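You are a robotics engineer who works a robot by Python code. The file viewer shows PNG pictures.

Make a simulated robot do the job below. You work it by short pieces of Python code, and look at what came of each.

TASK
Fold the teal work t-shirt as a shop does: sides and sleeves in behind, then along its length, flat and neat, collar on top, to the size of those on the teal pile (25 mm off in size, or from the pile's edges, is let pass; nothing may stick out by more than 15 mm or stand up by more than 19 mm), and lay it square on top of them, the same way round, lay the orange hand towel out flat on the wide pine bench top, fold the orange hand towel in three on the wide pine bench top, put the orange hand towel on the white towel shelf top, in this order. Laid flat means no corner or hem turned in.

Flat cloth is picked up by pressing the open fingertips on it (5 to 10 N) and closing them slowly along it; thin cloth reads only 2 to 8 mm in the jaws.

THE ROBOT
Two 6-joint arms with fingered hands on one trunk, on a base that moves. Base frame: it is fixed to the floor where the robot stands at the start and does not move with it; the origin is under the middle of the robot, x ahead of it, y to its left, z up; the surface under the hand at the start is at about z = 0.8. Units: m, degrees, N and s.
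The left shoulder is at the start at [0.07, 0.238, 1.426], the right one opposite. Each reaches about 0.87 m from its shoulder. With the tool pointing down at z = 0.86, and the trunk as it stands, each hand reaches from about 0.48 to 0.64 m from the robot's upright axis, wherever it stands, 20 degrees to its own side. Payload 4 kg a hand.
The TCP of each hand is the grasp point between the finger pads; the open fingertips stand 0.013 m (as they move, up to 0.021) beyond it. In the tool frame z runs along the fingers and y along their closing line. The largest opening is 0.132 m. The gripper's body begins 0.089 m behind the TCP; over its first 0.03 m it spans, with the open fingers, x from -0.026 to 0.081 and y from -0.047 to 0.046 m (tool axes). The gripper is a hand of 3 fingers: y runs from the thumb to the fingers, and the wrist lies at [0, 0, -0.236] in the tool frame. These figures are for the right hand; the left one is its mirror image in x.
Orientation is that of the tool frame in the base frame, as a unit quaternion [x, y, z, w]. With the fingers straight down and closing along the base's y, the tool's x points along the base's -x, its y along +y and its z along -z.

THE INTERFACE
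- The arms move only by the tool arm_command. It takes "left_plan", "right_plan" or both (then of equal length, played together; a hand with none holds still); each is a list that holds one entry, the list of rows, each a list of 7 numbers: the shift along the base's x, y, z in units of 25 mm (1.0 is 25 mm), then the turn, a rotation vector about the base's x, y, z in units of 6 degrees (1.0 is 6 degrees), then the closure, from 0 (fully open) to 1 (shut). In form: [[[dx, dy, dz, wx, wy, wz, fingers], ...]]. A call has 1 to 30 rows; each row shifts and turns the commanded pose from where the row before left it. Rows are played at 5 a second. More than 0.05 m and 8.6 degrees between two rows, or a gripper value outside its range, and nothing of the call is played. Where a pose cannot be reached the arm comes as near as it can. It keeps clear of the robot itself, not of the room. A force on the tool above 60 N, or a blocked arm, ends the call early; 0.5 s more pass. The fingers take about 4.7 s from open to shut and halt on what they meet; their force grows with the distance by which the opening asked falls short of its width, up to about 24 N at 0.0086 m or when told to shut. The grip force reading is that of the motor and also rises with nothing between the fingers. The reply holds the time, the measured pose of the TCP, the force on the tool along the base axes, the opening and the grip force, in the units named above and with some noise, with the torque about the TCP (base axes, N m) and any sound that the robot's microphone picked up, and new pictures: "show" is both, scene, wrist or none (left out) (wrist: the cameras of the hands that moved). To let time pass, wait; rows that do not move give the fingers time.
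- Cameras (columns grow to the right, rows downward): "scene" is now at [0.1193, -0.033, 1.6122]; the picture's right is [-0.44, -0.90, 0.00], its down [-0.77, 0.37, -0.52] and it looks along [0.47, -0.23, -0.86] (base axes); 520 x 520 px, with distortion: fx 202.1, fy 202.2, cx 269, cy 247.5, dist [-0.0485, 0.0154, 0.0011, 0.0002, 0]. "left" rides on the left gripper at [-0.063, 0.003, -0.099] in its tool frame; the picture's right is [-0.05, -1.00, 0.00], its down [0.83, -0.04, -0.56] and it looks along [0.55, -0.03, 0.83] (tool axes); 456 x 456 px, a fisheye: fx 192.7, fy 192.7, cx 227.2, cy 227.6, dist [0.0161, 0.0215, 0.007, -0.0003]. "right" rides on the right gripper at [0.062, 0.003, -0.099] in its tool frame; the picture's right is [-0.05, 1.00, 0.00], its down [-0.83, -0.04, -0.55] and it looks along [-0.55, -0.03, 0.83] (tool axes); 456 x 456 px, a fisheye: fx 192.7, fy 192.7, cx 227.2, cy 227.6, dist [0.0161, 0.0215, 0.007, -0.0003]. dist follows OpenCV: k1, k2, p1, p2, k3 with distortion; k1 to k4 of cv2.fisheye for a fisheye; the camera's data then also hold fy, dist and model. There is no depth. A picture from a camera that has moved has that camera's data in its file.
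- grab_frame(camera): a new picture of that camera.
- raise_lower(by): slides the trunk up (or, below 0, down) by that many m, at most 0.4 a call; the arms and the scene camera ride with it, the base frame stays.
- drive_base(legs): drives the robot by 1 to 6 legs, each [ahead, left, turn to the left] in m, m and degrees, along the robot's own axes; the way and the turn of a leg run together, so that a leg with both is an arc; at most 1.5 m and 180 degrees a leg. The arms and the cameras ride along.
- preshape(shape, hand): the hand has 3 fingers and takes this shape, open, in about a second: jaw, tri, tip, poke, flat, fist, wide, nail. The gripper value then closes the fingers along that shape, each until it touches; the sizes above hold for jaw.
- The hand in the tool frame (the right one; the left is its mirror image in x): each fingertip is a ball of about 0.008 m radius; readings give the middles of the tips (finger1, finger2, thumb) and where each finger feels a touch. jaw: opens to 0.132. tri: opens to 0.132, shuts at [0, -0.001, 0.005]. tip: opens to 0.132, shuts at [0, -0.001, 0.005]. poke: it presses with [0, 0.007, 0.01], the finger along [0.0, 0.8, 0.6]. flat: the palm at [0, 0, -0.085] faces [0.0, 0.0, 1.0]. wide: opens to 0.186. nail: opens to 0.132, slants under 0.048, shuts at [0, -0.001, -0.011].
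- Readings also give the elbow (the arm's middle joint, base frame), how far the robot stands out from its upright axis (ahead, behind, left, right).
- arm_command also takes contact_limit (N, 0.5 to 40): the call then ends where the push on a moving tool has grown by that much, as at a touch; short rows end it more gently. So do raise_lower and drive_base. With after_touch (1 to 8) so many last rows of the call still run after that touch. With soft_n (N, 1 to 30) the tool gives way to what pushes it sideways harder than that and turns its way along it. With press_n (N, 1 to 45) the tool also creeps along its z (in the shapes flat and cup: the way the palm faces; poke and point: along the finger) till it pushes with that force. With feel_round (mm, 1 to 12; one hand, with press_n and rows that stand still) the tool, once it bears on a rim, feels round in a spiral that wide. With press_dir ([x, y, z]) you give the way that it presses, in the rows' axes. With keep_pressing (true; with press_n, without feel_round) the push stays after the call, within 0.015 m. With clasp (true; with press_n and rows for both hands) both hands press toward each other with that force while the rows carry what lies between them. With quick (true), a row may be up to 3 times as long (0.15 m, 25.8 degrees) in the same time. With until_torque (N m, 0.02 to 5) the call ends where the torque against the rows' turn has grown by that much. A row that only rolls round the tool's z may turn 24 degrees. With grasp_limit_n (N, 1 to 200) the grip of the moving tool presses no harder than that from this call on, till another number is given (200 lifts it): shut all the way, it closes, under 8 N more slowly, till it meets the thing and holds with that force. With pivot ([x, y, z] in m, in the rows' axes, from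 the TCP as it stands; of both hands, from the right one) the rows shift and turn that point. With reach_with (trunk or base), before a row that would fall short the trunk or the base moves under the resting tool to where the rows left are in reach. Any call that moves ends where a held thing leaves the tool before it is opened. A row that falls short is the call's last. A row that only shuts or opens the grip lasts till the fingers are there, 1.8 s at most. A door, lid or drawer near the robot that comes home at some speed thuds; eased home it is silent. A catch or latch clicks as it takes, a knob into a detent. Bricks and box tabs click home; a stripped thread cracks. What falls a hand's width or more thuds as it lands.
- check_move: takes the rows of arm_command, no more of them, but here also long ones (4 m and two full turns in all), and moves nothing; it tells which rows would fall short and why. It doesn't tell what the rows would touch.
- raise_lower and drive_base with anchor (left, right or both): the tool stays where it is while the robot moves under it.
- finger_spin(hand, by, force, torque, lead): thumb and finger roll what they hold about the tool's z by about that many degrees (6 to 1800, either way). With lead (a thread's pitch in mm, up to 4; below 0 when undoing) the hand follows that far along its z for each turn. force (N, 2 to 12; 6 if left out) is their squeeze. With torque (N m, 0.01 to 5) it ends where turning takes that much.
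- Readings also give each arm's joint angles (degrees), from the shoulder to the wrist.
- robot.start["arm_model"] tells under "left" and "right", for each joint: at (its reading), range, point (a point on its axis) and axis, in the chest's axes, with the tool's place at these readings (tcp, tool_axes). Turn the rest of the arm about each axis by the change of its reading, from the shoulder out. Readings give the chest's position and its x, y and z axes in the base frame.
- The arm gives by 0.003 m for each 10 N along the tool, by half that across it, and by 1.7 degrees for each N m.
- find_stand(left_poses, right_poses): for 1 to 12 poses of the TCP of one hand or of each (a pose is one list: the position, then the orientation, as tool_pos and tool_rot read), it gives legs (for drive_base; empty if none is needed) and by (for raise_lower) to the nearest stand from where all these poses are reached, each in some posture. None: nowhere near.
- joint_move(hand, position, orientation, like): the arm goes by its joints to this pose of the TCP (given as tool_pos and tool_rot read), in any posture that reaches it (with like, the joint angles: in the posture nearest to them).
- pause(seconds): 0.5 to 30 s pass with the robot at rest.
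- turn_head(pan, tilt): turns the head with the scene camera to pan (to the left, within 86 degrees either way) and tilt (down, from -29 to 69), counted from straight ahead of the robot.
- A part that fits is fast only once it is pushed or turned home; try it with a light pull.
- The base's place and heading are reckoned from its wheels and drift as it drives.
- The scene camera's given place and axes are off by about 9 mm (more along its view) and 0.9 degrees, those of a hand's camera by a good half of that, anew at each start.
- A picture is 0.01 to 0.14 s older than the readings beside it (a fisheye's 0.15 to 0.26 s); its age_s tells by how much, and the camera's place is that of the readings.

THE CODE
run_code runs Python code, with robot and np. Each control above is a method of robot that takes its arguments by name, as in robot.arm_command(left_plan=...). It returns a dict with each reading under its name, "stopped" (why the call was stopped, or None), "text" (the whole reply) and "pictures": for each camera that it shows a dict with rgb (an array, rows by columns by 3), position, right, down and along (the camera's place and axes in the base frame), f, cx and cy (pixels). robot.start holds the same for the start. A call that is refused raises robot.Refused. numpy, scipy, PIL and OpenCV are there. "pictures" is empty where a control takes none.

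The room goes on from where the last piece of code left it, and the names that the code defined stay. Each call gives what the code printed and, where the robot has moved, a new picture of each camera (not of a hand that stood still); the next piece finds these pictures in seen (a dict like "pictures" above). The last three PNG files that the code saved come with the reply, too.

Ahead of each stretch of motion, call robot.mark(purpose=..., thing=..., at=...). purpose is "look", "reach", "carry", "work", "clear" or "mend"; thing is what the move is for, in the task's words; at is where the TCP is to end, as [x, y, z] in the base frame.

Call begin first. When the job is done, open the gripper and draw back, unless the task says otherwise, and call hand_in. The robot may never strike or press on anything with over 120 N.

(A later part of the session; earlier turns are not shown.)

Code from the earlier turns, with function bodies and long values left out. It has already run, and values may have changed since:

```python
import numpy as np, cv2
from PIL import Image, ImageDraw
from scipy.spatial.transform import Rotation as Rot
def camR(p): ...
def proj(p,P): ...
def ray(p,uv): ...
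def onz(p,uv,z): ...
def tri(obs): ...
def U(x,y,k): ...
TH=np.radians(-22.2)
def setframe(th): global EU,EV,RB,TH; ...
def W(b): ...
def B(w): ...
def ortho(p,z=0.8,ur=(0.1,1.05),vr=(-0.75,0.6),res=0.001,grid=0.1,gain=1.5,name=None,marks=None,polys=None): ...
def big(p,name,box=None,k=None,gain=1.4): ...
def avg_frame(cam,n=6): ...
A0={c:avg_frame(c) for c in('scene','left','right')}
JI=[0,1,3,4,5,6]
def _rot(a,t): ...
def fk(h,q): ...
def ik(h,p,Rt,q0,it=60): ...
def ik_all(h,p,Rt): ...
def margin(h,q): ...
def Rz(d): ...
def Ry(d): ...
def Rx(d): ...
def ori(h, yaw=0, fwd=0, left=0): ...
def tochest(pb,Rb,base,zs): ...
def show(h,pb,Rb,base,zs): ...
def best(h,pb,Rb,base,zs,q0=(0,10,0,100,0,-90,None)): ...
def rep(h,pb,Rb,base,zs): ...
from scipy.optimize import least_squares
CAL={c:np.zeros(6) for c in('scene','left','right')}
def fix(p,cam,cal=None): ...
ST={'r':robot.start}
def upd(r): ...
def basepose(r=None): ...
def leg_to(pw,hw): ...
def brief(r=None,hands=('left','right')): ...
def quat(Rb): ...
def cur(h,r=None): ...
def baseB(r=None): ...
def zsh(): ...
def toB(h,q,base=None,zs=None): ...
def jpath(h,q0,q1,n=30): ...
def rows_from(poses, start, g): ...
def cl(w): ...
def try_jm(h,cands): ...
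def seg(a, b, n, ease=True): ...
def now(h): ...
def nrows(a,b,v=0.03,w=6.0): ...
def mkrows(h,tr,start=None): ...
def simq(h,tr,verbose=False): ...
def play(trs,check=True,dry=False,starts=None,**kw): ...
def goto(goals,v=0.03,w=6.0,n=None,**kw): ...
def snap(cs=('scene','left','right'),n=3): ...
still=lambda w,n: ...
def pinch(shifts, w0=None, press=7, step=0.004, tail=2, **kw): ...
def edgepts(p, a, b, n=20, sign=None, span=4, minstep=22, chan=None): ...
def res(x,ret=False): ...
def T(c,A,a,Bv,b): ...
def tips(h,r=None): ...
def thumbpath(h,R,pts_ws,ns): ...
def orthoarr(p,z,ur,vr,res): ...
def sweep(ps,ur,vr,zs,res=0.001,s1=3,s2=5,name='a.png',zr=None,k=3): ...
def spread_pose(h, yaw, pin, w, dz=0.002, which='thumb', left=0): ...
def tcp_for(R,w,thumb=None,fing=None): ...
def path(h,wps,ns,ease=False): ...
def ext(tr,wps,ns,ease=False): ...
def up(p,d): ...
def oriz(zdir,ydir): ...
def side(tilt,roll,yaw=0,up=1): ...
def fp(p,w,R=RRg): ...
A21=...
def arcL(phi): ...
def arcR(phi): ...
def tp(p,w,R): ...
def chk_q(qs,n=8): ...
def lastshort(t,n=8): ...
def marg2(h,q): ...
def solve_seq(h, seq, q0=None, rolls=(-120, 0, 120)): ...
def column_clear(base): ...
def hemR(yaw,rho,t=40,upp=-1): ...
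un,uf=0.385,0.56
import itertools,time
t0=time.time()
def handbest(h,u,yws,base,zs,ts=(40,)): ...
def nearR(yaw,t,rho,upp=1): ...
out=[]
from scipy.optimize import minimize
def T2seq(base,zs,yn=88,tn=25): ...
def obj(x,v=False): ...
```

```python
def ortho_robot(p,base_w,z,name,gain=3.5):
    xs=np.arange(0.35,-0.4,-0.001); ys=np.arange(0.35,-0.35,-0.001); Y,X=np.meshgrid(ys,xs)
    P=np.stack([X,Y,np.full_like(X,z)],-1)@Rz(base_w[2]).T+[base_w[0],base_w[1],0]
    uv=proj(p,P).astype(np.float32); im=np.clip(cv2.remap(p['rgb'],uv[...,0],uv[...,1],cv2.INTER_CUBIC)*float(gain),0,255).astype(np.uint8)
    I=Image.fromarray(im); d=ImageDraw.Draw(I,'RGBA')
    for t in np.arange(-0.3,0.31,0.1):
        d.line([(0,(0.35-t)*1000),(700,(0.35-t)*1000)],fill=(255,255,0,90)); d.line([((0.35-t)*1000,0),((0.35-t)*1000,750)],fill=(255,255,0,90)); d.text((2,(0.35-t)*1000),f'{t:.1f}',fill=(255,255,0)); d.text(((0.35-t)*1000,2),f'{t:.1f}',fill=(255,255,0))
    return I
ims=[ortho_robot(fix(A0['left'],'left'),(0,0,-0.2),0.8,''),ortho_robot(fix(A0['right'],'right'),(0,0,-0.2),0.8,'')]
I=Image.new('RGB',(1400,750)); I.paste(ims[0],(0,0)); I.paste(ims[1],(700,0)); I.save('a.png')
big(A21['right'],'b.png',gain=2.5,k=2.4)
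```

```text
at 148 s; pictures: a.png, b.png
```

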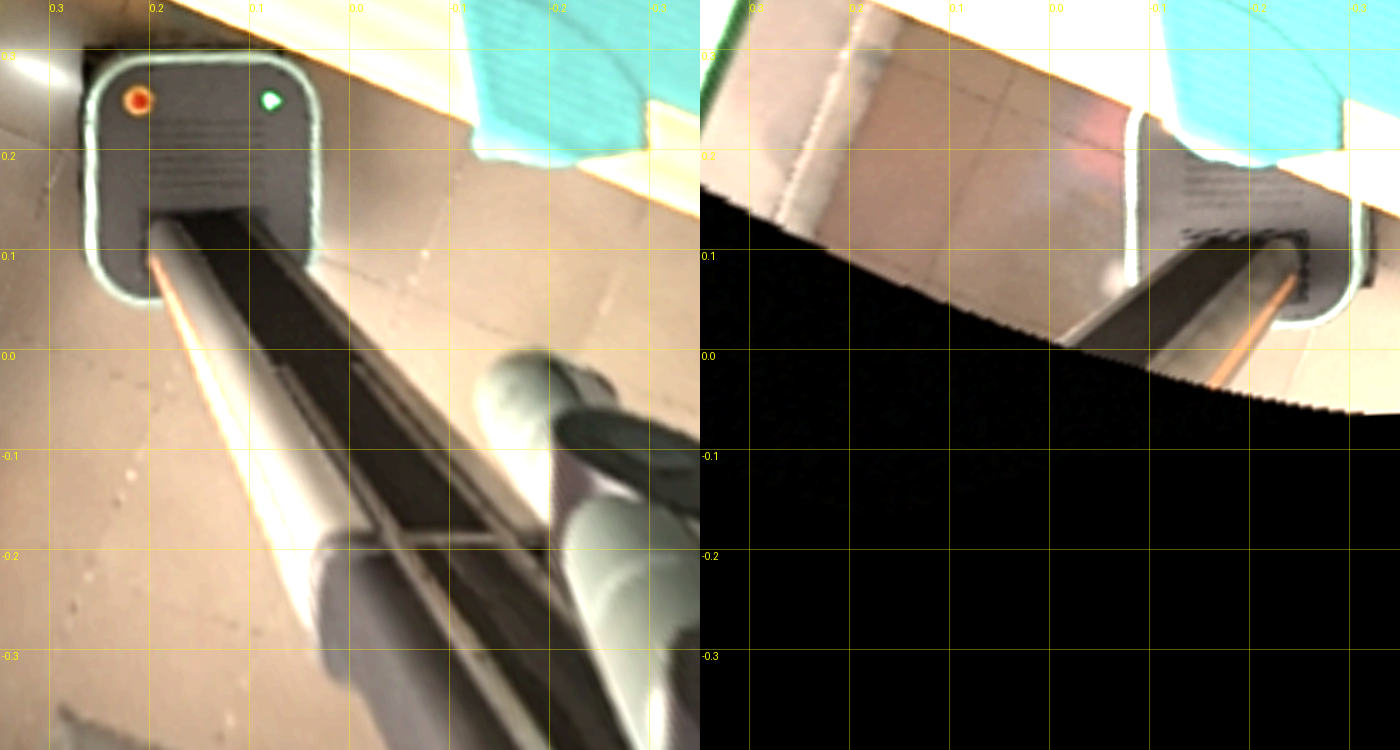

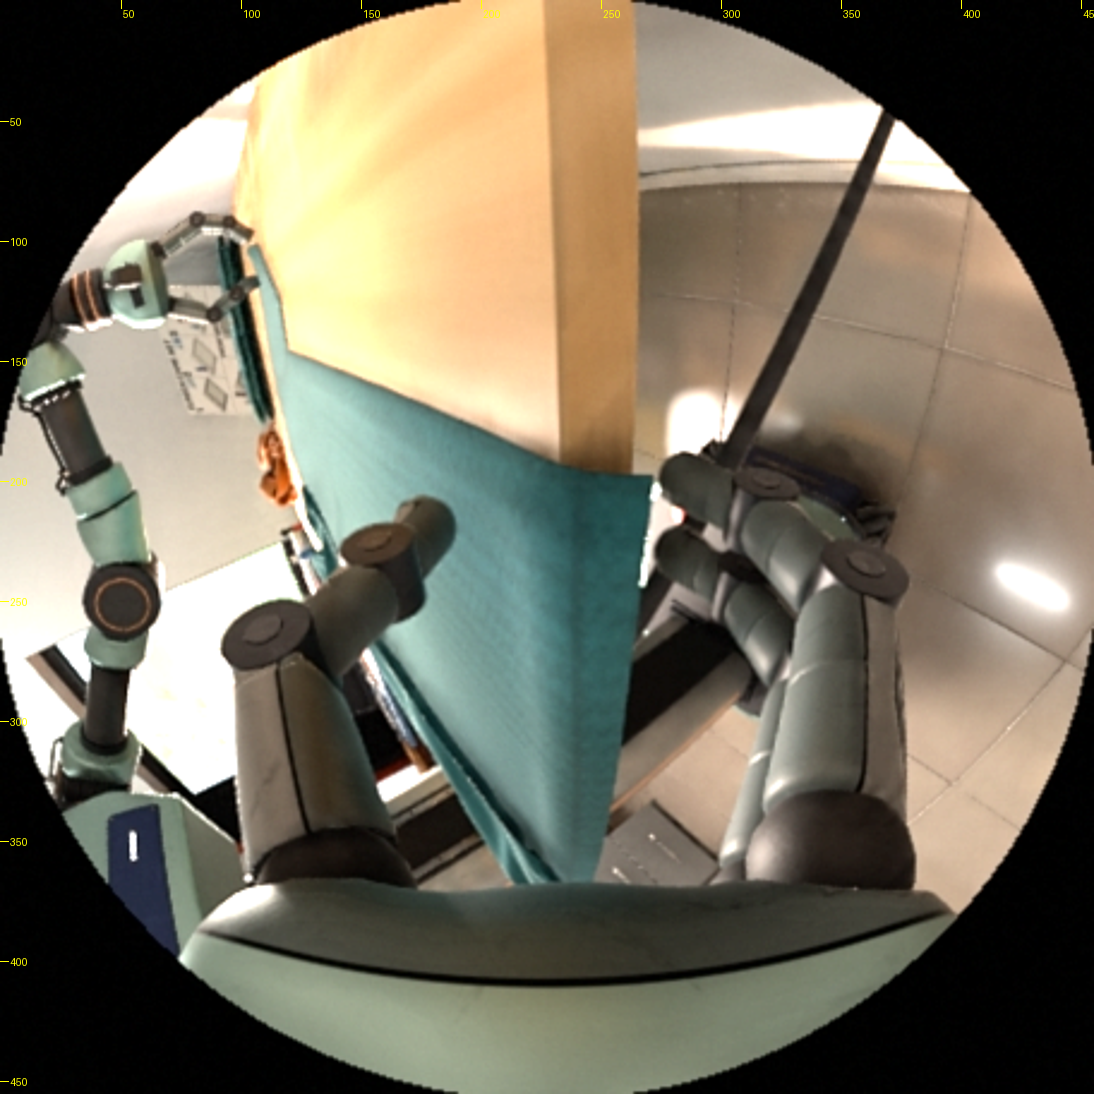

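```python
def column_clear(base):
    c=np.array([[x,y,0] for x in(-0.21,-0.06) for y in(-0.105,0.105)])@Rz(base[2]).T+[base[0],base[1],0]
    return 0.256-c[:,0].max(),0.49-c[:,1].max()
def drive_to(ub,vb,psi,**kw):
    leg=leg_to(W([ub,vb,0]),psi+np.degrees(TH)); print('leg',np.round(leg,3))
    r=upd(robot.drive_base(legs=[leg],**kw)); print(r['stopped'],np.round(baseB(),3)); return r
robot.mark(purpose='reach',thing='teal work t-shirt',at=W([0.555,-0.622,0.808]).tolist())
r=drive_to(0.14,-1.096,60); brief()
A26=snap(('scene',),n=5)
ortho(fix(A26['scene'],'scene'),z=0.803,name='a.png',ur=(0.2,1.0),vr=(-0.72,0.5),res=0.001,grid=0.05,gain=1.7)
```

```text
leg [-0.426 -0.602 60.1  ]
None [ 0.137 -1.091 57.7  ]
t 152.1 stopped None base [-0.2911, -1.0599, 35.2] chest z 1.4009
  left B [ 0.0246 -0.7429  0.9044] F [ 0.1 -0.4 -0.2] w 0.0285 gf 0.1 q [-41.7, 20.0, 0.0, 135.7, 12.5, -84.3, 14.4]
  right B [ 0.5556 -0.9676  0.8707] F [ 2.6 -0.5 -1.5] w 0.0397 gf 0.0 q [-4.8, 33.1, 0.0, 61.2, 100.6, -93.8, -123.0]
at 152 s; pictures: scene, right, left, a.png
```

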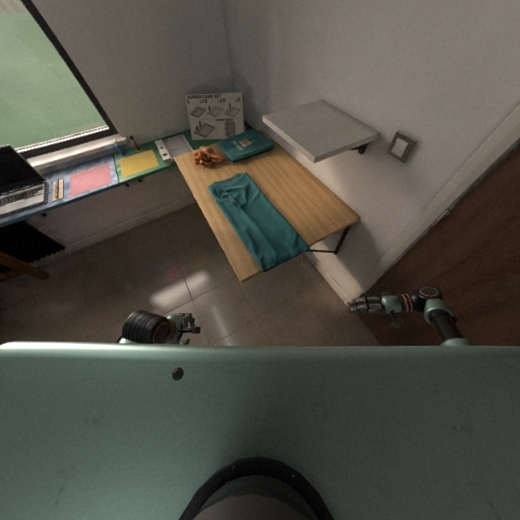

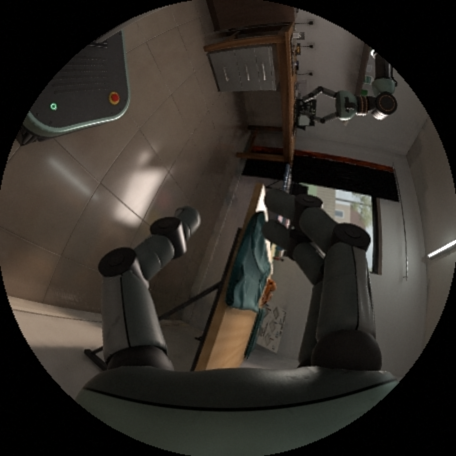

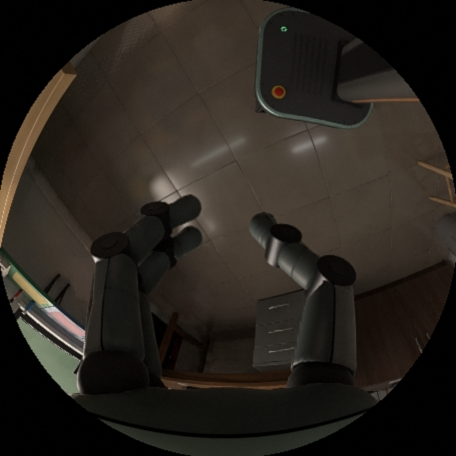

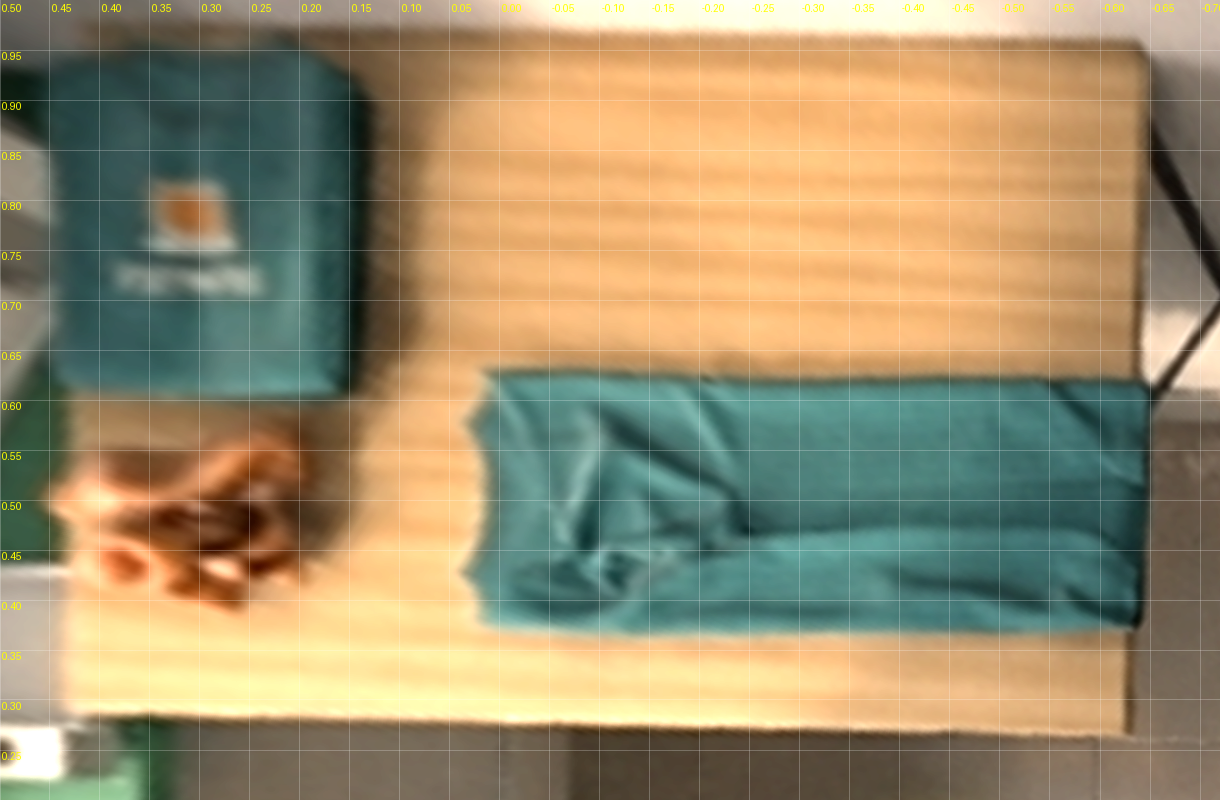

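```python
lib14=r'''
CORR=[0.0,np.zeros(3)]   # true = Rz(a) @ odo + t  (base-frame axes)
def cP(p,c=None):
    c=c or CORR; return Rz(c[0])@np.asarray(p,float)+c[1]
def Wd(d): return Rz(-CORR[0])@W(d)
def Wp(b): return Rz(-CORR[0])@(W(b)-CORR[1])
def cur(h,r=None):
    r=r or ST['r']; return B(cP(r[h+'_tool_pos'])),RB.T@Rz(CORR[0])@Rot.from_quat(r[h+'_tool_rot']).as_matrix()
def basepose(r=None):
    r=r or ST['r']; x,y,h=r['robot x, y, heading']; return cP([x,y,0]),h+CORR[0]
def quat(Rb): return Rot.from_matrix(Rz(-CORR[0])@RB@Rb).as_quat().tolist()
def rows_from(poses,start,g):
    out=[]; p0,R0=start
    for (p,R),c in zip(poses,g):
        d=Wd(np.array(p)-p0)/0.025; w=Wd(Rot.from_matrix(R@R0.T).as_rotvec(degrees=True))/6
        out.append([float(a) for a in d]+[float(a) for a in w]+[float(np.clip(c,0,1))]); p0,R0=np.array(p),R
    return out
def fix(p,cam,cal=None,corr=None):
    c=CAL[cam] if cal is None else cal
    q=dict(p); R=camR(p); pos=np.asarray(p['position'])+R.T@c[:3]; R2=Rot.from_rotvec(c[3:]).as_matrix()@R
    k=corr or p.get('corr')
    if k is not None: pos=cP(pos,k); R2=R2@Rz(k[0]).T
    q['position']=pos; q['right'],q['down'],q['along']=R2; return q
def snap(cs=('scene','left','right'),n=3):
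    A={c:avg_frame(c,n) for c in cs}
    for p in A.values(): p['corr']=list(CORR)
    return A
def brief(r=None,hands=('left','right')):
    r=r or ST['r']
    print('t',r['t'],'stopped',r['stopped'],'base',np.round(baseB(r),3),'chest z',r['chest position'][2])
    for h in hands:
        print(' ',h,'B',cur(h,r)[0],'F',np.round(B(r[h+'_ft_force']),1),'w',r[h+'_grip_width'],'gf',r[h+'_gripper_force'],'q',r[h+'_joint angles'])
def mark(purpose,thing,at): robot.mark(purpose=purpose,thing=thing,at=[round(float(a),4) for a in Wp(at)])
BE={'front':(0,0.2557,-1,(-0.6,0.45)),'back':(0,0.951,1,(-0.6,0.1)),'left':(1,0.4676,1,(0.27,0.7)),'right':(1,-0.6131,-1,(0.27,0.94))}
def localize(A,spans=(9,4,3),apply=True,skip=()):
    k=list(CORR)
    for span in spans:
        E=[]
        for c,p in A.items():
            pf=fix(p,c,corr=k); o=B(pf['position'])
            for n,(ax,val,sg,rg) in BE.items():
                if n in skip or (c,n) in skip: continue
                z=0.8 if n=='back' else (0.777 if (o[ax]-val)*sg>0 else 0.7985)
                a=[val,rg[0],z] if ax==0 else [rg[0],val,z]; b=[val,rg[1],z] if ax==0 else [rg[1],val,z]
                e=edgepts(pf,a,b,n=int((rg[1]-rg[0])/0.02),span=span)
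                # keep only points with wood on the inner side
                ok=[]
                for q in e:
                    P=B(onz(pf,q,z))[0]; P[ax]-=sg*(0.012 if z>0.79 else 0.0); P[2]=0.8 if z>0.79 else 0.79; uv=proj(pf,W(P))
                    if uv[0]<0 or uv[0]>=p['rgb'].shape[1] or uv[1]<0 or uv[1]>=p['rgb'].shape[0]: ok.append(False); continue
                    r_,g_,b_=p['rgb'][int(uv[1]),int(uv[0])].astype(float); ok.append(r_>g_>b_ and (r_-b_)>0.3*r_ and g_>0.62*r_)
                e=e[np.array(ok,bool)] if len(e) else e
                if len(e)>=3:
                    P=B(onz(pf,e,z)); d=np.linalg.norm(W(P)-pf['position'],axis=1); sl=np.abs(P[:,ax]-o[ax])/(o[2]-z)
                    E.append((c,n,P,d/200*0.4*np.sqrt(1+sl**2)+0.001+0.0015*sl))
        cb=np.array(baseB()[:2]+(0,))
        def rs(x,split=False):
            r=[(((P-cb)@Rz(x[2]).T+cb+[x[0],x[1],0])[:,BE[n][0]]-BE[n][1])/(1 if split else s) for c,n,P,s in E]
            return r if split else np.r_[np.concatenate(r),x[0]/0.03,x[1]/0.03,x[2]/2]
        x=least_squares(rs,[0,0,0],loss='cauchy',f_scale=1.5,x_scale=[.01,.01,1]).x
        t=W(cb+[x[0],x[1],0])-Rz(x[2])@W(cb); k=[k[0]+x[2],Rz(x[2])@k[1]+t]
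    print('corr',round(k[0],2),np.round(k[1],4),[(c,n,len(P),round(float(np.median(r))*1000,1)) for (c,n,P,s),r in zip(E,rs(x,True))])
    if apply:
        CORR[:]=k
        for p in A.values(): p['corr']=list(k)
    return k
'''
open('lib14.py','w').write(lib14); exec(lib14)
A26=snap(n=5); localize({'scene':A26['scene']}); brief()
ortho(fix(A26['scene'],'scene'),z=0.803,name='a.png',ur=(0.2,1.0),vr=(-0.72,0.5),res=0.001,grid=0.05,gain=1.7,polys=[[(0.2557,-0.6131),(0.951,-0.6131),(0.951,0.4676),(0.2557,0.4676)]])
big(A26['scene'],'b.png',box=(170,80,400,290),gain=1.6,k=5)
```

```text
corr 1.28 [-0.0219  0.008   0.    ] [('scene', 'front', 51, 0.1), ('scene', 'back', 29, -1.9), ('scene', 'left', 13, -18.4), ('scene', 'right', 15, 1.5)]
t 152.1 stopped None base [ 0.138 -1.088 58.979] chest z 1.4009
  left B [ 0.0179 -0.7432  0.9044] F [ 0.1 -0.4 -0.2] w 0.0285 gf 0.1 q [-41.7, 20.0, 0.0, 135.7, 12.5, -84.3, 14.4]
  right B [ 0.5538 -0.956   0.8707] F [ 2.6 -0.5 -1.5] w 0.0397 gf 0.0 q [-4.8, 33.1, 0.0, 61.2, 100.6, -93.8, -123.0]
at 152 s; pictures: a.png, b.png
```

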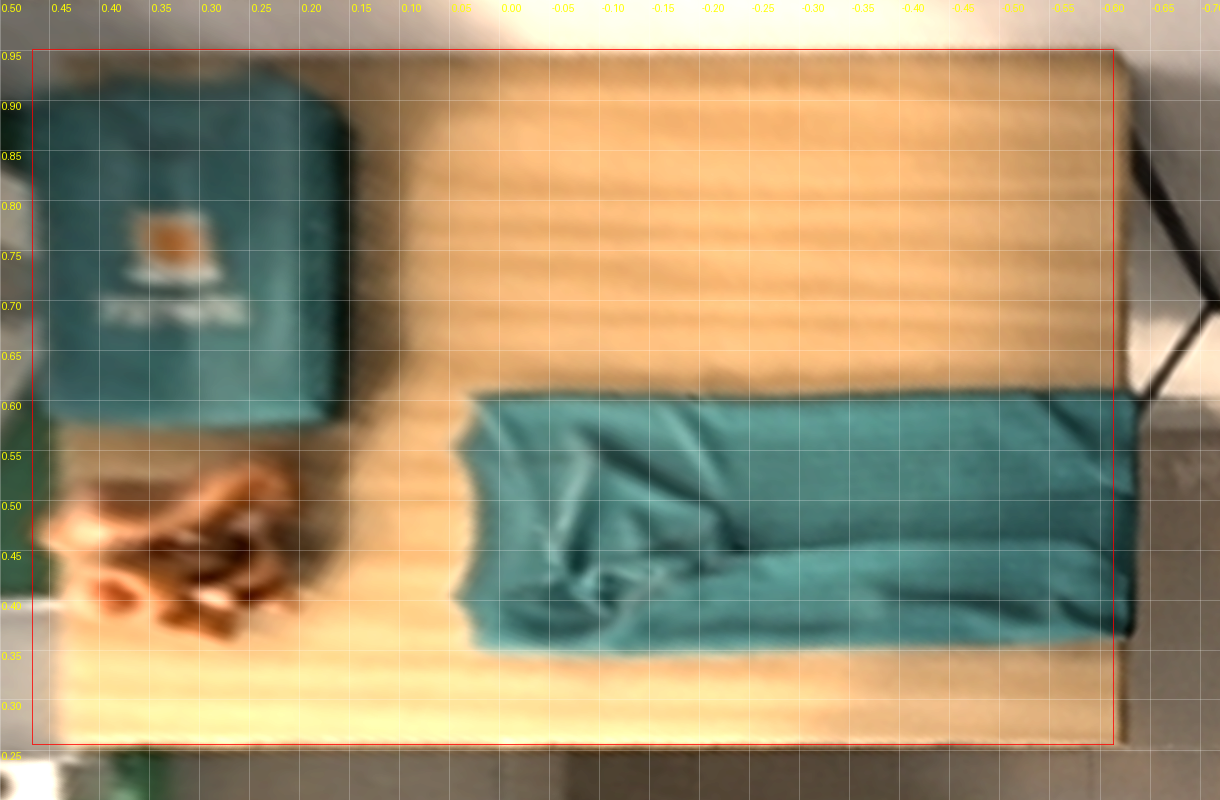

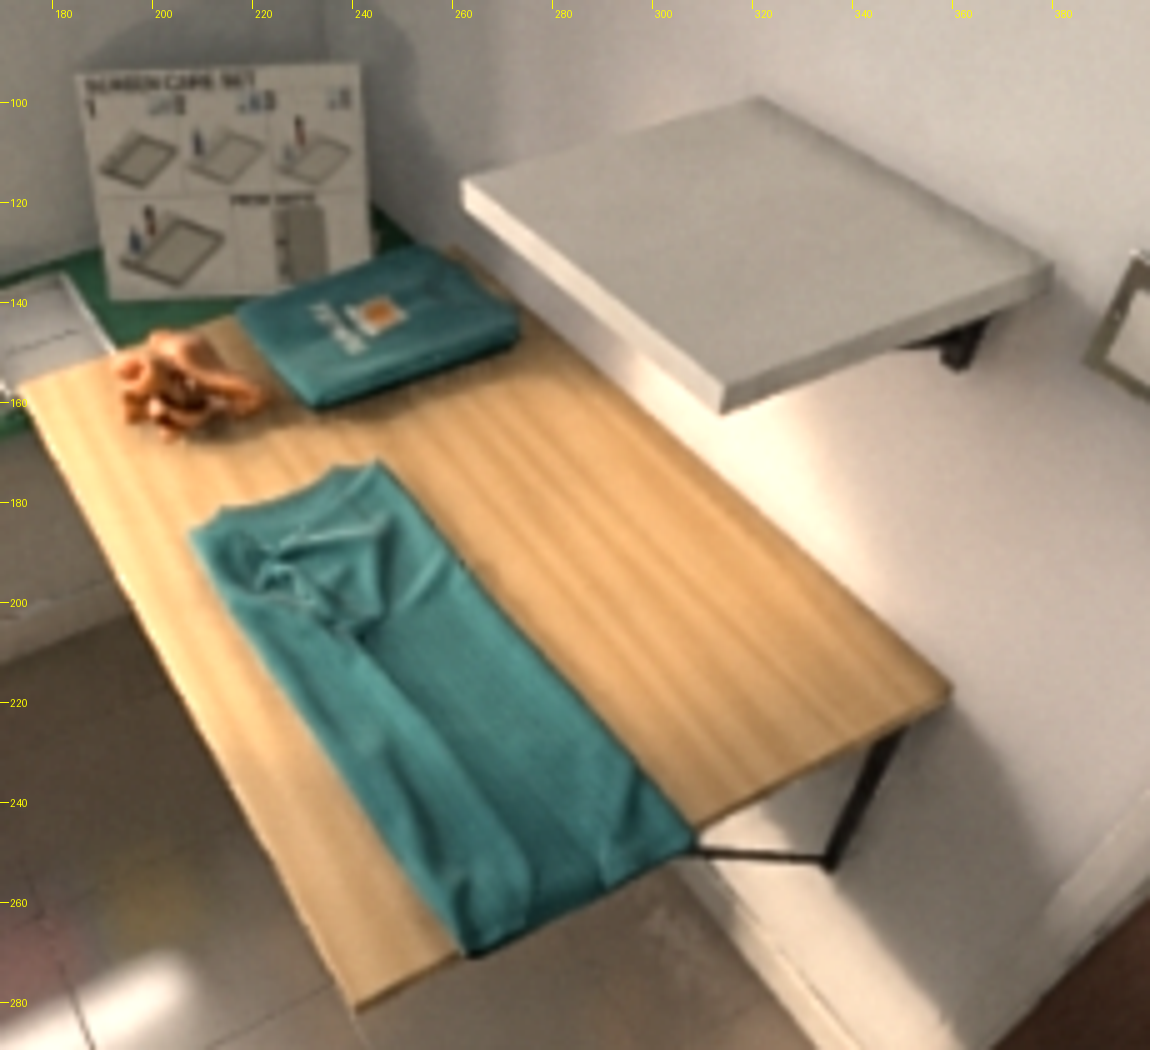

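```python
mark('reach','teal work t-shirt',[0.555,-0.622,0.808])
RN=nearR(85,25,0); RF=hemR(-5,0,40,1)
r=goto({'left':([0.305,-0.645,0.82],RN,0.06),'right':([0.558,-0.675,0.82],RF,0.06)},w=6.5)
if r:
    A27=snap(('left','right'),n=5)
    r=upd(robot.raise_lower(by=-0.118,anchor='both')); brief()
    A28=snap(n=5)
    big(A28['left'],'a.png',box=(100,60,360,320),gain=2.4,k=4); big(A28['right'],'b.png',box=(60,0,400,340),gain=2.4,k=3.2)
```

```text
left rows 12 ik err 0.0001 margin 10 end q [  -6.    3.    0.   71.   80.  -49. -102.]
right rows 12 ik err 0.0 margin 24 end q [  5.   2.   0.  69.  47. -40. -63.]
t 157.2 stopped None base [ 0.138 -1.088 58.979] chest z 1.2827
  left B [ 0.3052 -0.6458  0.8207] F [-2.1 -0.5 -0.7] w 0.0586 gf 0.0 q [-13.5, 3.5, 0.0, 101.1, 64.6, -56.0, -75.1]
  right B [ 0.5583 -0.6764  0.8203] F [ 1.6 -0.2 -0.4] w 0.0595 gf 0.0 q [0.8, 3.5, 0.0, 96.4, 35.4, -57.4, -43.1]
at 157 s; pictures: scene, right, left, a.png, b.png
```

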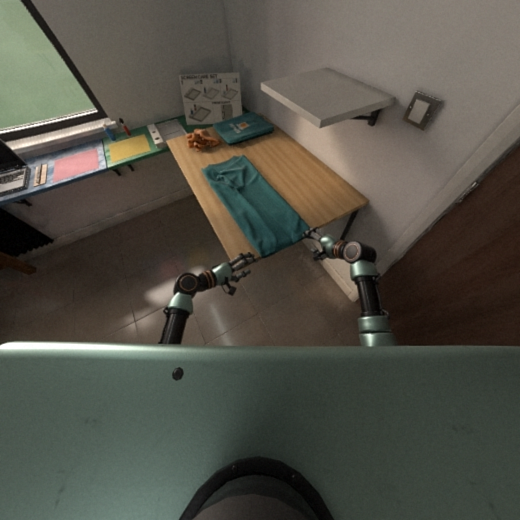

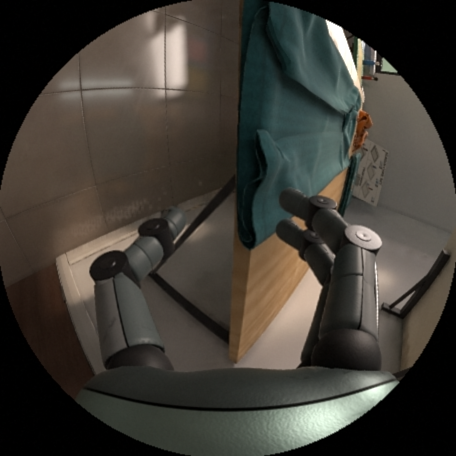

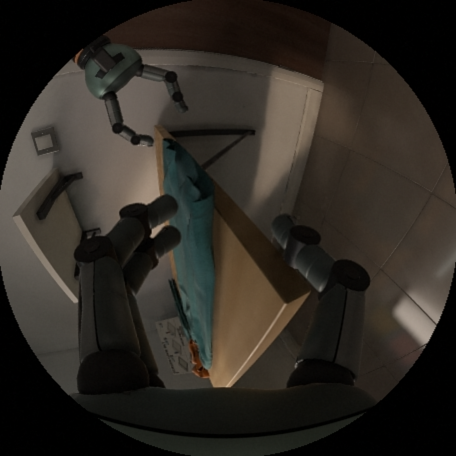

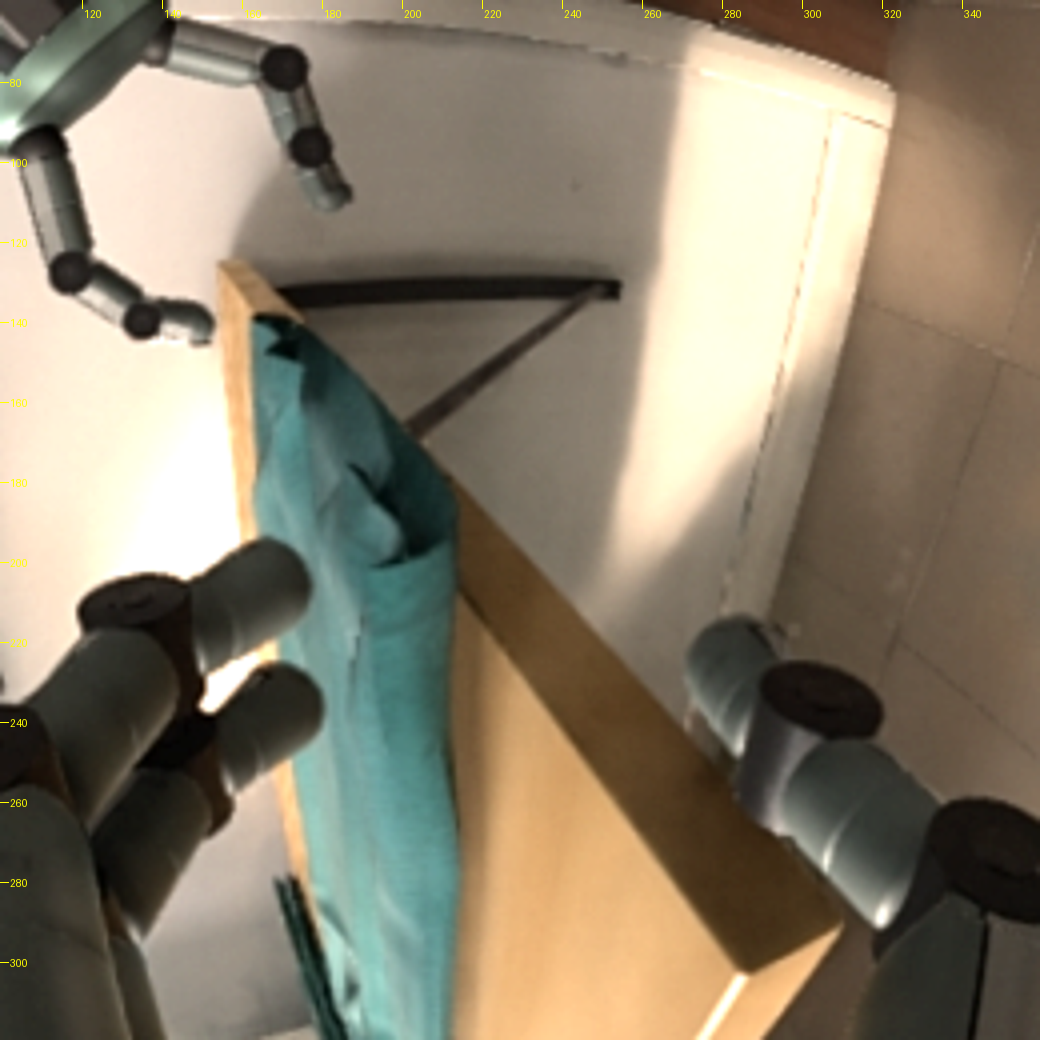

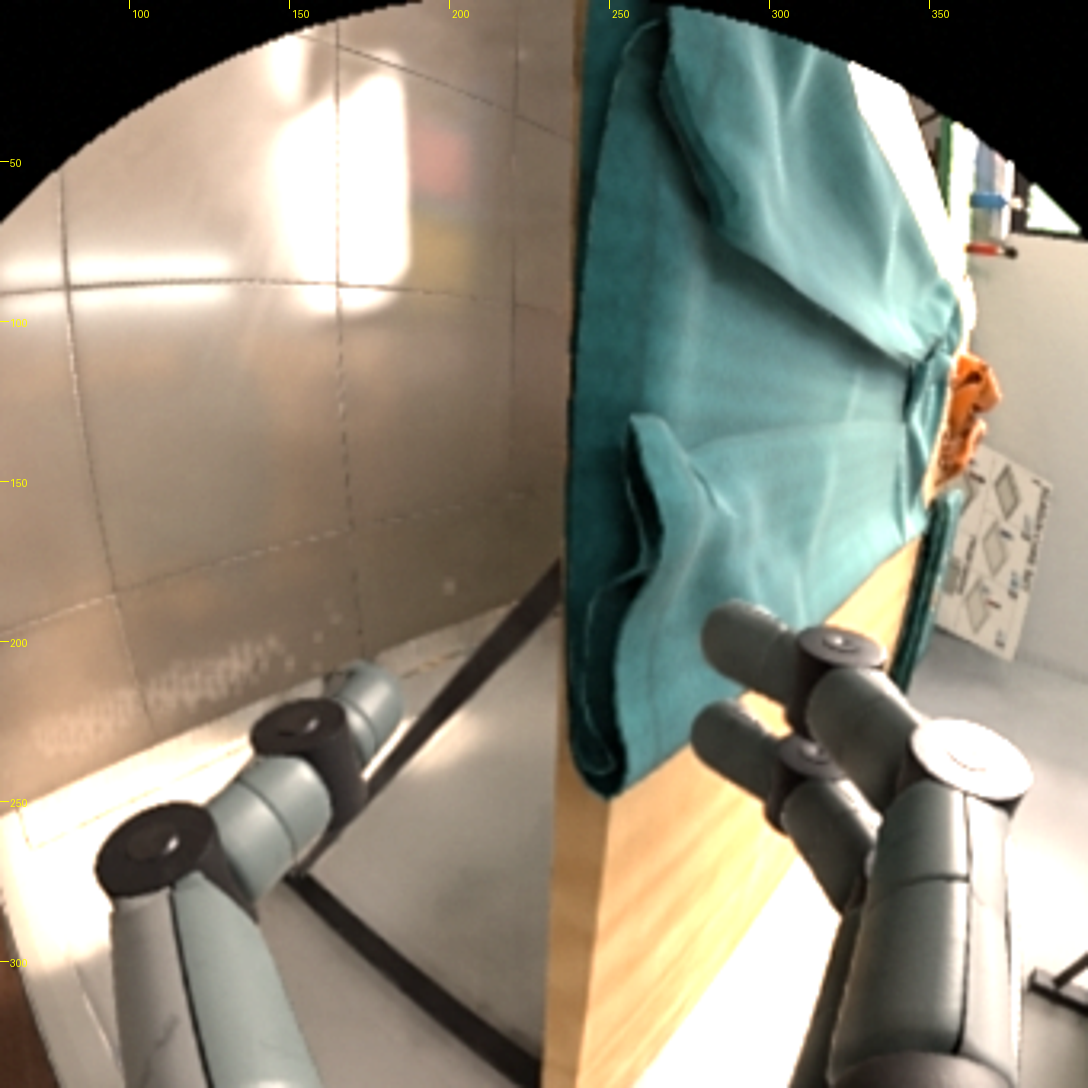

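```python
pl_=fix(A28['left'],'left'); pr_=fix(A28['right'],'right')
def onplane(p,uv,ax,val):
    o=B(p['position']); d=B(ray(p,uv)[0]); return o+d*(val-o[ax])/d[ax]
print('cams',B(pl_['position']),B(pr_['position']))
print('bench corner top',onplane(pl_,(286,302.5),2,0.8),'bottom',onplane(pl_,(310,292),2,0.777))
print('side top edge',onplane(pl_,(214,207),2,0.8),onplane(pl_,(250,253),2,0.8),'right cam',onplane(pr_,(249,255),2,0.8),onplane(pr_,(244,330),2,0.8),'bottom',onplane(pr_,(237,100),2,0.777),onplane(pr_,(233,260),2,0.777))
print('far crease',B(tri([(pl_,(166,138)),(pr_,(250,248))])[0]))
print('far flap tip',B(tri([(pl_,(174.5,150)),(pr_,(257,130))])[0]),tri([(pl_,(174.5,150)),(pr_,(257,130))])[1])
print('near flap tip',B(tri([(pl_,(178,178)),(pr_,(285,74))])[0]),tri([(pl_,(178,178)),(pr_,(285,74))])[1])
for uv in((212,193),(200,198),(191,200),(214,185),(210,177)): print(uv,[np.round(onplane(pl_,uv,0,u),3) for u in(0.36,0.375,0.39)])
for uv in((239,60),(237,130),(237,200),(240,235)): print(uv,[np.round(onplane(pr_,uv,2,z),3) for z in(0.78,0.79)])
big(A28['left'],'a.png',box=(150,125,240,235),gain=3,k=10); big(A28['scene'],'b.png',box=(225,205,335,280),gain=1.8,k=10)
```

```text
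cams [ 0.2237 -0.7161  0.8634] [ 0.5043 -0.7588  0.8878]
bench corner top [ 0.2562 -0.6175  0.8   ] bottom [ 0.256  -0.6137  0.777 ]
side top edge [ 0.3701 -0.6155  0.8   ] [ 0.3012 -0.618   0.8   ] right cam [ 0.6344 -0.616   0.8   ] [ 0.8109 -0.6042  0.8   ] bottom [ 0.4804 -0.6156  0.777 ] [ 0.6549 -0.6145  0.777 ]
far crease [ 0.6107 -0.6336  0.8088]
far flap tip [ 0.5064 -0.6366  0.8109] [0.000764986377848483, 0.0007649863778482705]
near flap tip [ 0.4592 -0.6106  0.8174] [0.001558192116831108, 0.0015581921168310862]
(212, 193) [array([ 0.36 , -0.637,  0.807]), array([ 0.375, -0.629,  0.801]), array([ 0.39 , -0.62 ,  0.795])]
(200, 198) [array([ 0.36 , -0.634,  0.818]), array([ 0.375, -0.625,  0.813]), array([ 0.39 , -0.616,  0.808])]
(191, 200) [array([ 0.36 , -0.634,  0.826]), array([ 0.375, -0.625,  0.822]), array([ 0.39 , -0.616,  0.818])]
(214, 185) [array([ 0.36 , -0.645,  0.805]), array([ 0.375, -0.637,  0.799]), array([ 0.39 , -0.629,  0.793])]
(210, 177) [array([ 0.36 , -0.653,  0.809]), array([ 0.375, -0.646,  0.803]), array([ 0.39 , -0.639,  0.797])]
(239, 60) [array([ 0.444, -0.618,  0.78 ]), array([ 0.45 , -0.631,  0.79 ])]
(237, 130) [array([ 0.508, -0.619,  0.78 ]), array([ 0.507, -0.632,  0.79 ])]
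(237, 200) [array([ 0.576, -0.615,  0.78 ]), array([ 0.569, -0.629,  0.79 ])]
(240, 235) [array([ 0.621, -0.607,  0.78 ]), array([ 0.61 , -0.621,  0.79 ])]
at 157 s; pictures: a.png, b.png
```

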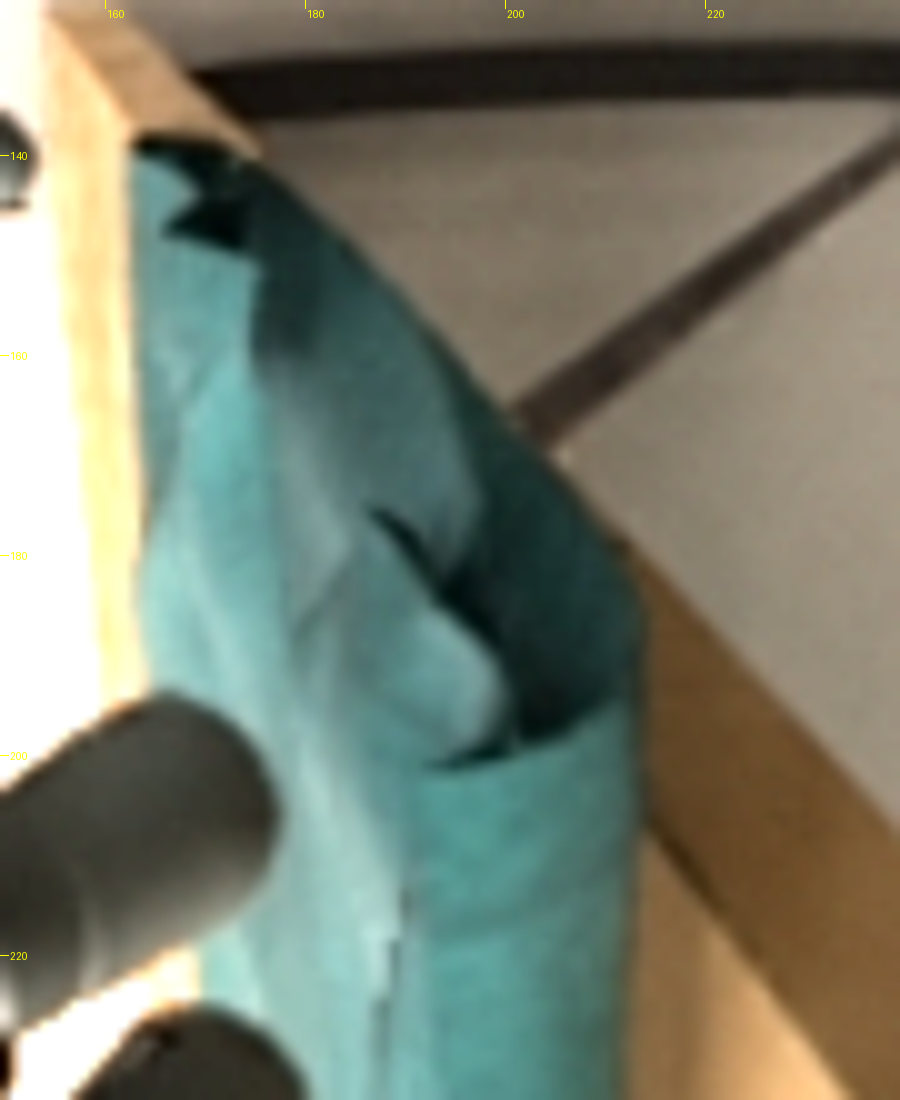

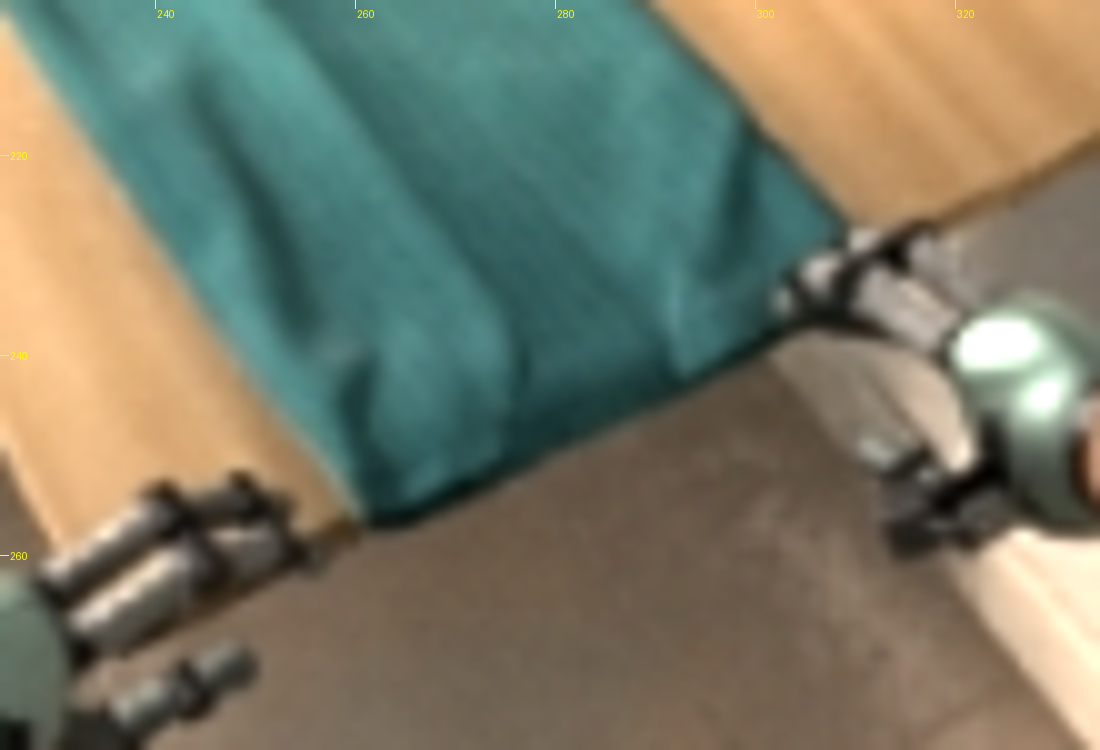

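```python
mark('work','teal work t-shirt',[0.56,-0.63,0.80])
def fpR(p,w,R=RF): return (tcp_for(R,max(w,0.004),fing=p),R,w)
Rp=path('right',[fpR([0.56,-0.592,0.842],0.066),fpR([0.56,-0.588,0.8145],0.066)],[4,3])
r=play({'right':Rp}); brief(hands=['right']); print(tips('right'))
d=Wd([0,-0.0044,0])/0.025; c=cl(0.066)
rows=[[0,0,-0.04,0,0,0,c]]+[[0,0,0,0,0,0,c]]+[[float(d[0]),float(d[1]),0,0,0,0,c]]*5
r=upd(robot.arm_command(right_plan=[rows],press_n=4,press_dir=[0,0,-1])); brief(hands=['right']); print(tips('right'))
A29=snap(n=4)
big(A29['left'],'a.png',box=(120,90,270,240),gain=3,k=7); big(A29['right'],'b.png',box=(130,40,350,320),gain=2.4,k=4)
```

```text
right rows 7 ik err 0.0 margin 22 end q [ 11.  -1.   0.  77.  34. -51. -49.]
t 159.1 stopped None base [ 0.138 -1.088 58.979] chest z 1.2831
  right B [ 0.5627 -0.6175  0.7858] F [ 1.4 -0.2  0.1] w 0.0653 gf 0.1 q [10.7, -0.9, 0.0, 78.4, 34.5, -50.7, -49.1]
[[ 0.5479 -0.5887  0.8138]
 [ 0.5717 -0.5862  0.8142]
 [ 0.5648 -0.6421  0.7505]]
t 161.0 stopped None base [ 0.138 -1.088 58.979] chest z 1.2831
  right B [ 0.5621 -0.6384  0.7816] F [1.6 1.7 4.1] w 0.0672 gf 0.1 q [7.3, 0.6, 0.0, 81.6, 36.4, -50.5, -49.5]
[[ 0.5472 -0.6079  0.8106]
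 [ 0.5715 -0.6065  0.8117]
 [ 0.5642 -0.6628  0.7462]]
at 161 s; pictures: scene, right, a.png, b.png
```

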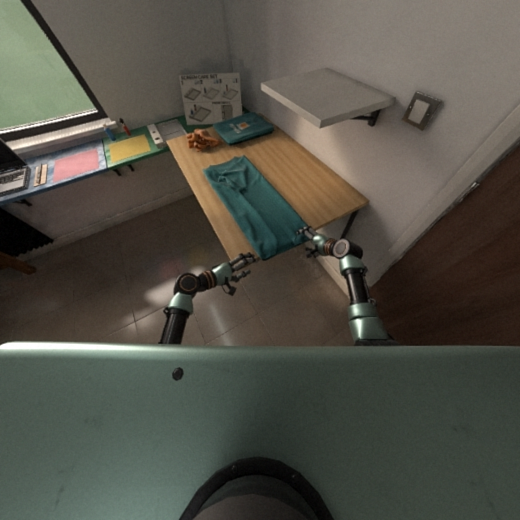

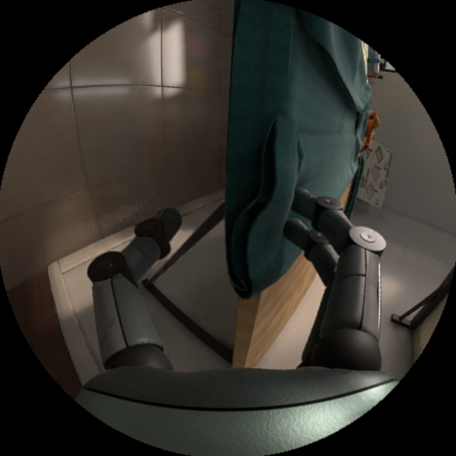

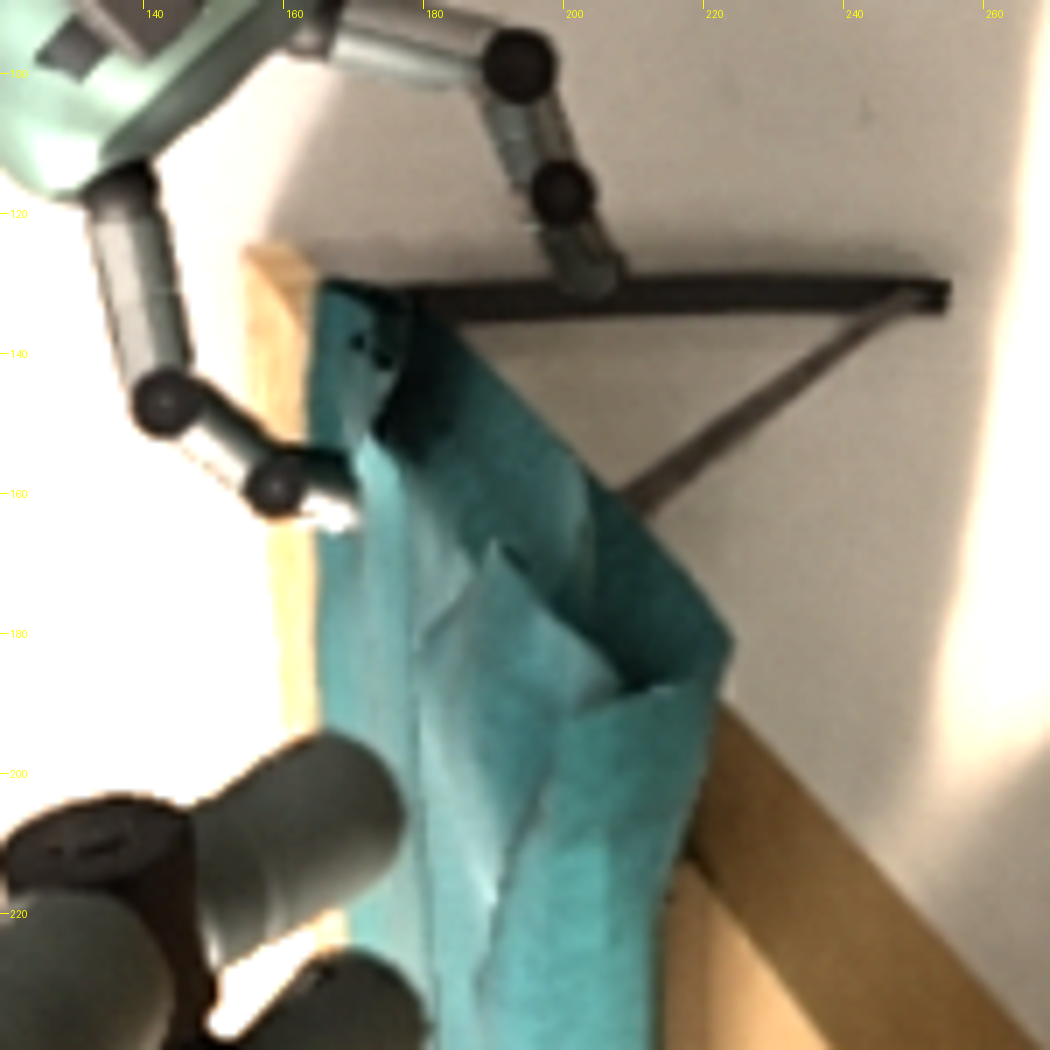

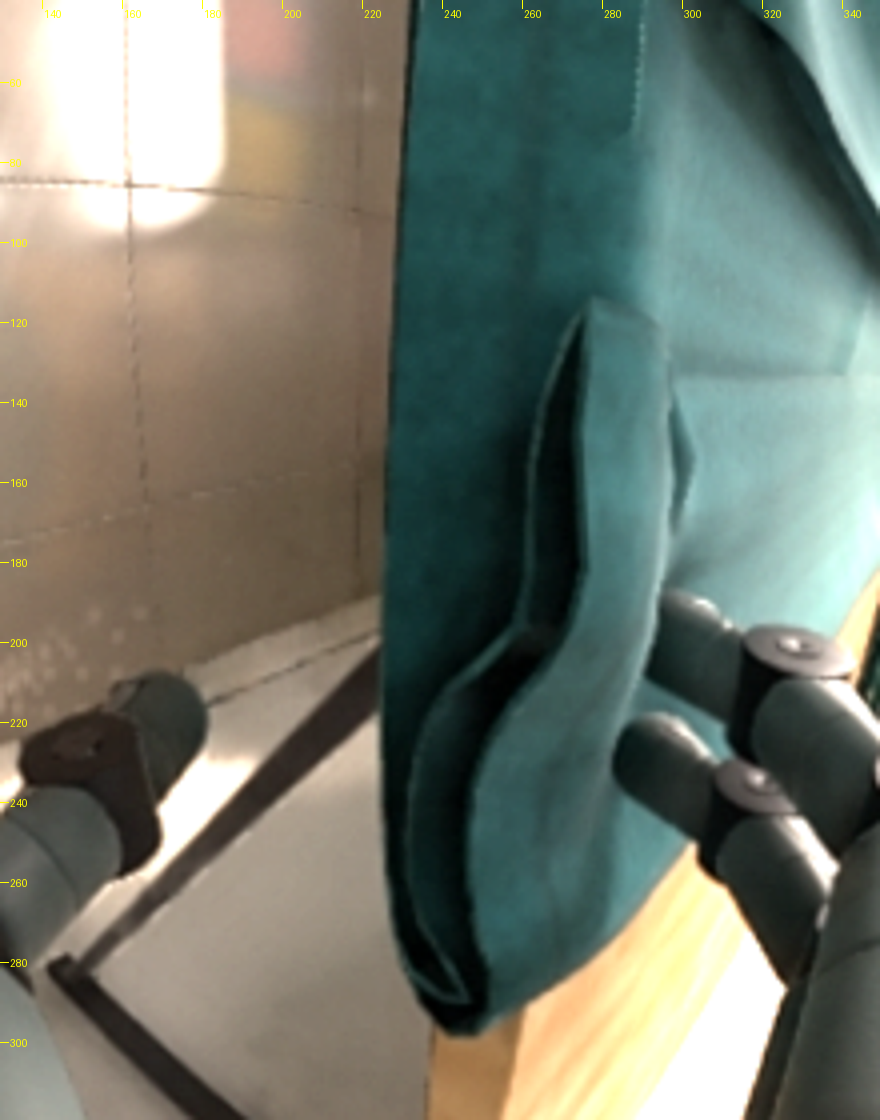

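```python
pl_=fix(A29['left'],'left'); pr_=fix(A29['right'],'right')
def ray_plane(p,uv,p2,uva,uvb):
    o=np.asarray(p['position']); d=ray(p,uv)[0]; n=np.cross(ray(p2,uva)[0],ray(p2,uvb)[0]); return B(o+d*((np.asarray(p2['position'])-o)@n)/(d@n))
for uv in((232,50),(227,130),(225,200),(226,250)): print(uv,ray_plane(pr_,uv,pl_,(185,138),(215,170)))
for uv in((224,181),(219,186),(208,188),(201,192),(215,170)): print(uv,[np.round(onplane(pl_,uv,0,u),3) for u in(0.36,0.375,0.39)])
print(B(tri([(fix(A29['scene'],'scene'),(263.5,258.5)),(pl_,(224,181))])[0]))
big(A29['scene'],'b.png',box=(225,205,335,280),gain=1.8,k=10)
```

```text
(232, 50) [ 0.4616 -0.6281  0.7733]
(227, 130) [ 0.5109 -0.6194  0.7632]
(225, 200) [ 0.5487 -0.6442  0.7832]
(226, 250) [ 0.5537 -0.6743  0.8095]
(224, 181) [array([ 0.36 , -0.647,  0.796]), array([ 0.375, -0.64 ,  0.789]), array([ 0.39 , -0.632,  0.781])]
(219, 186) [array([ 0.36 , -0.643,  0.801]), array([ 0.375, -0.635,  0.794]), array([ 0.39 , -0.627,  0.787])]
(208, 188) [array([ 0.36 , -0.642,  0.811]), array([ 0.375, -0.634,  0.805]), array([ 0.39 , -0.626,  0.799])]
(201, 192) [array([ 0.36 , -0.64 ,  0.817]), array([ 0.375, -0.631,  0.812]), array([ 0.39 , -0.623,  0.807])]
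(215, 170) [array([ 0.36 , -0.658,  0.805]), array([ 0.375, -0.652,  0.799]), array([ 0.39 , -0.646,  0.792])]
[ 0.371  -0.636   0.7922]
at 161 s; pictures: b.png
```

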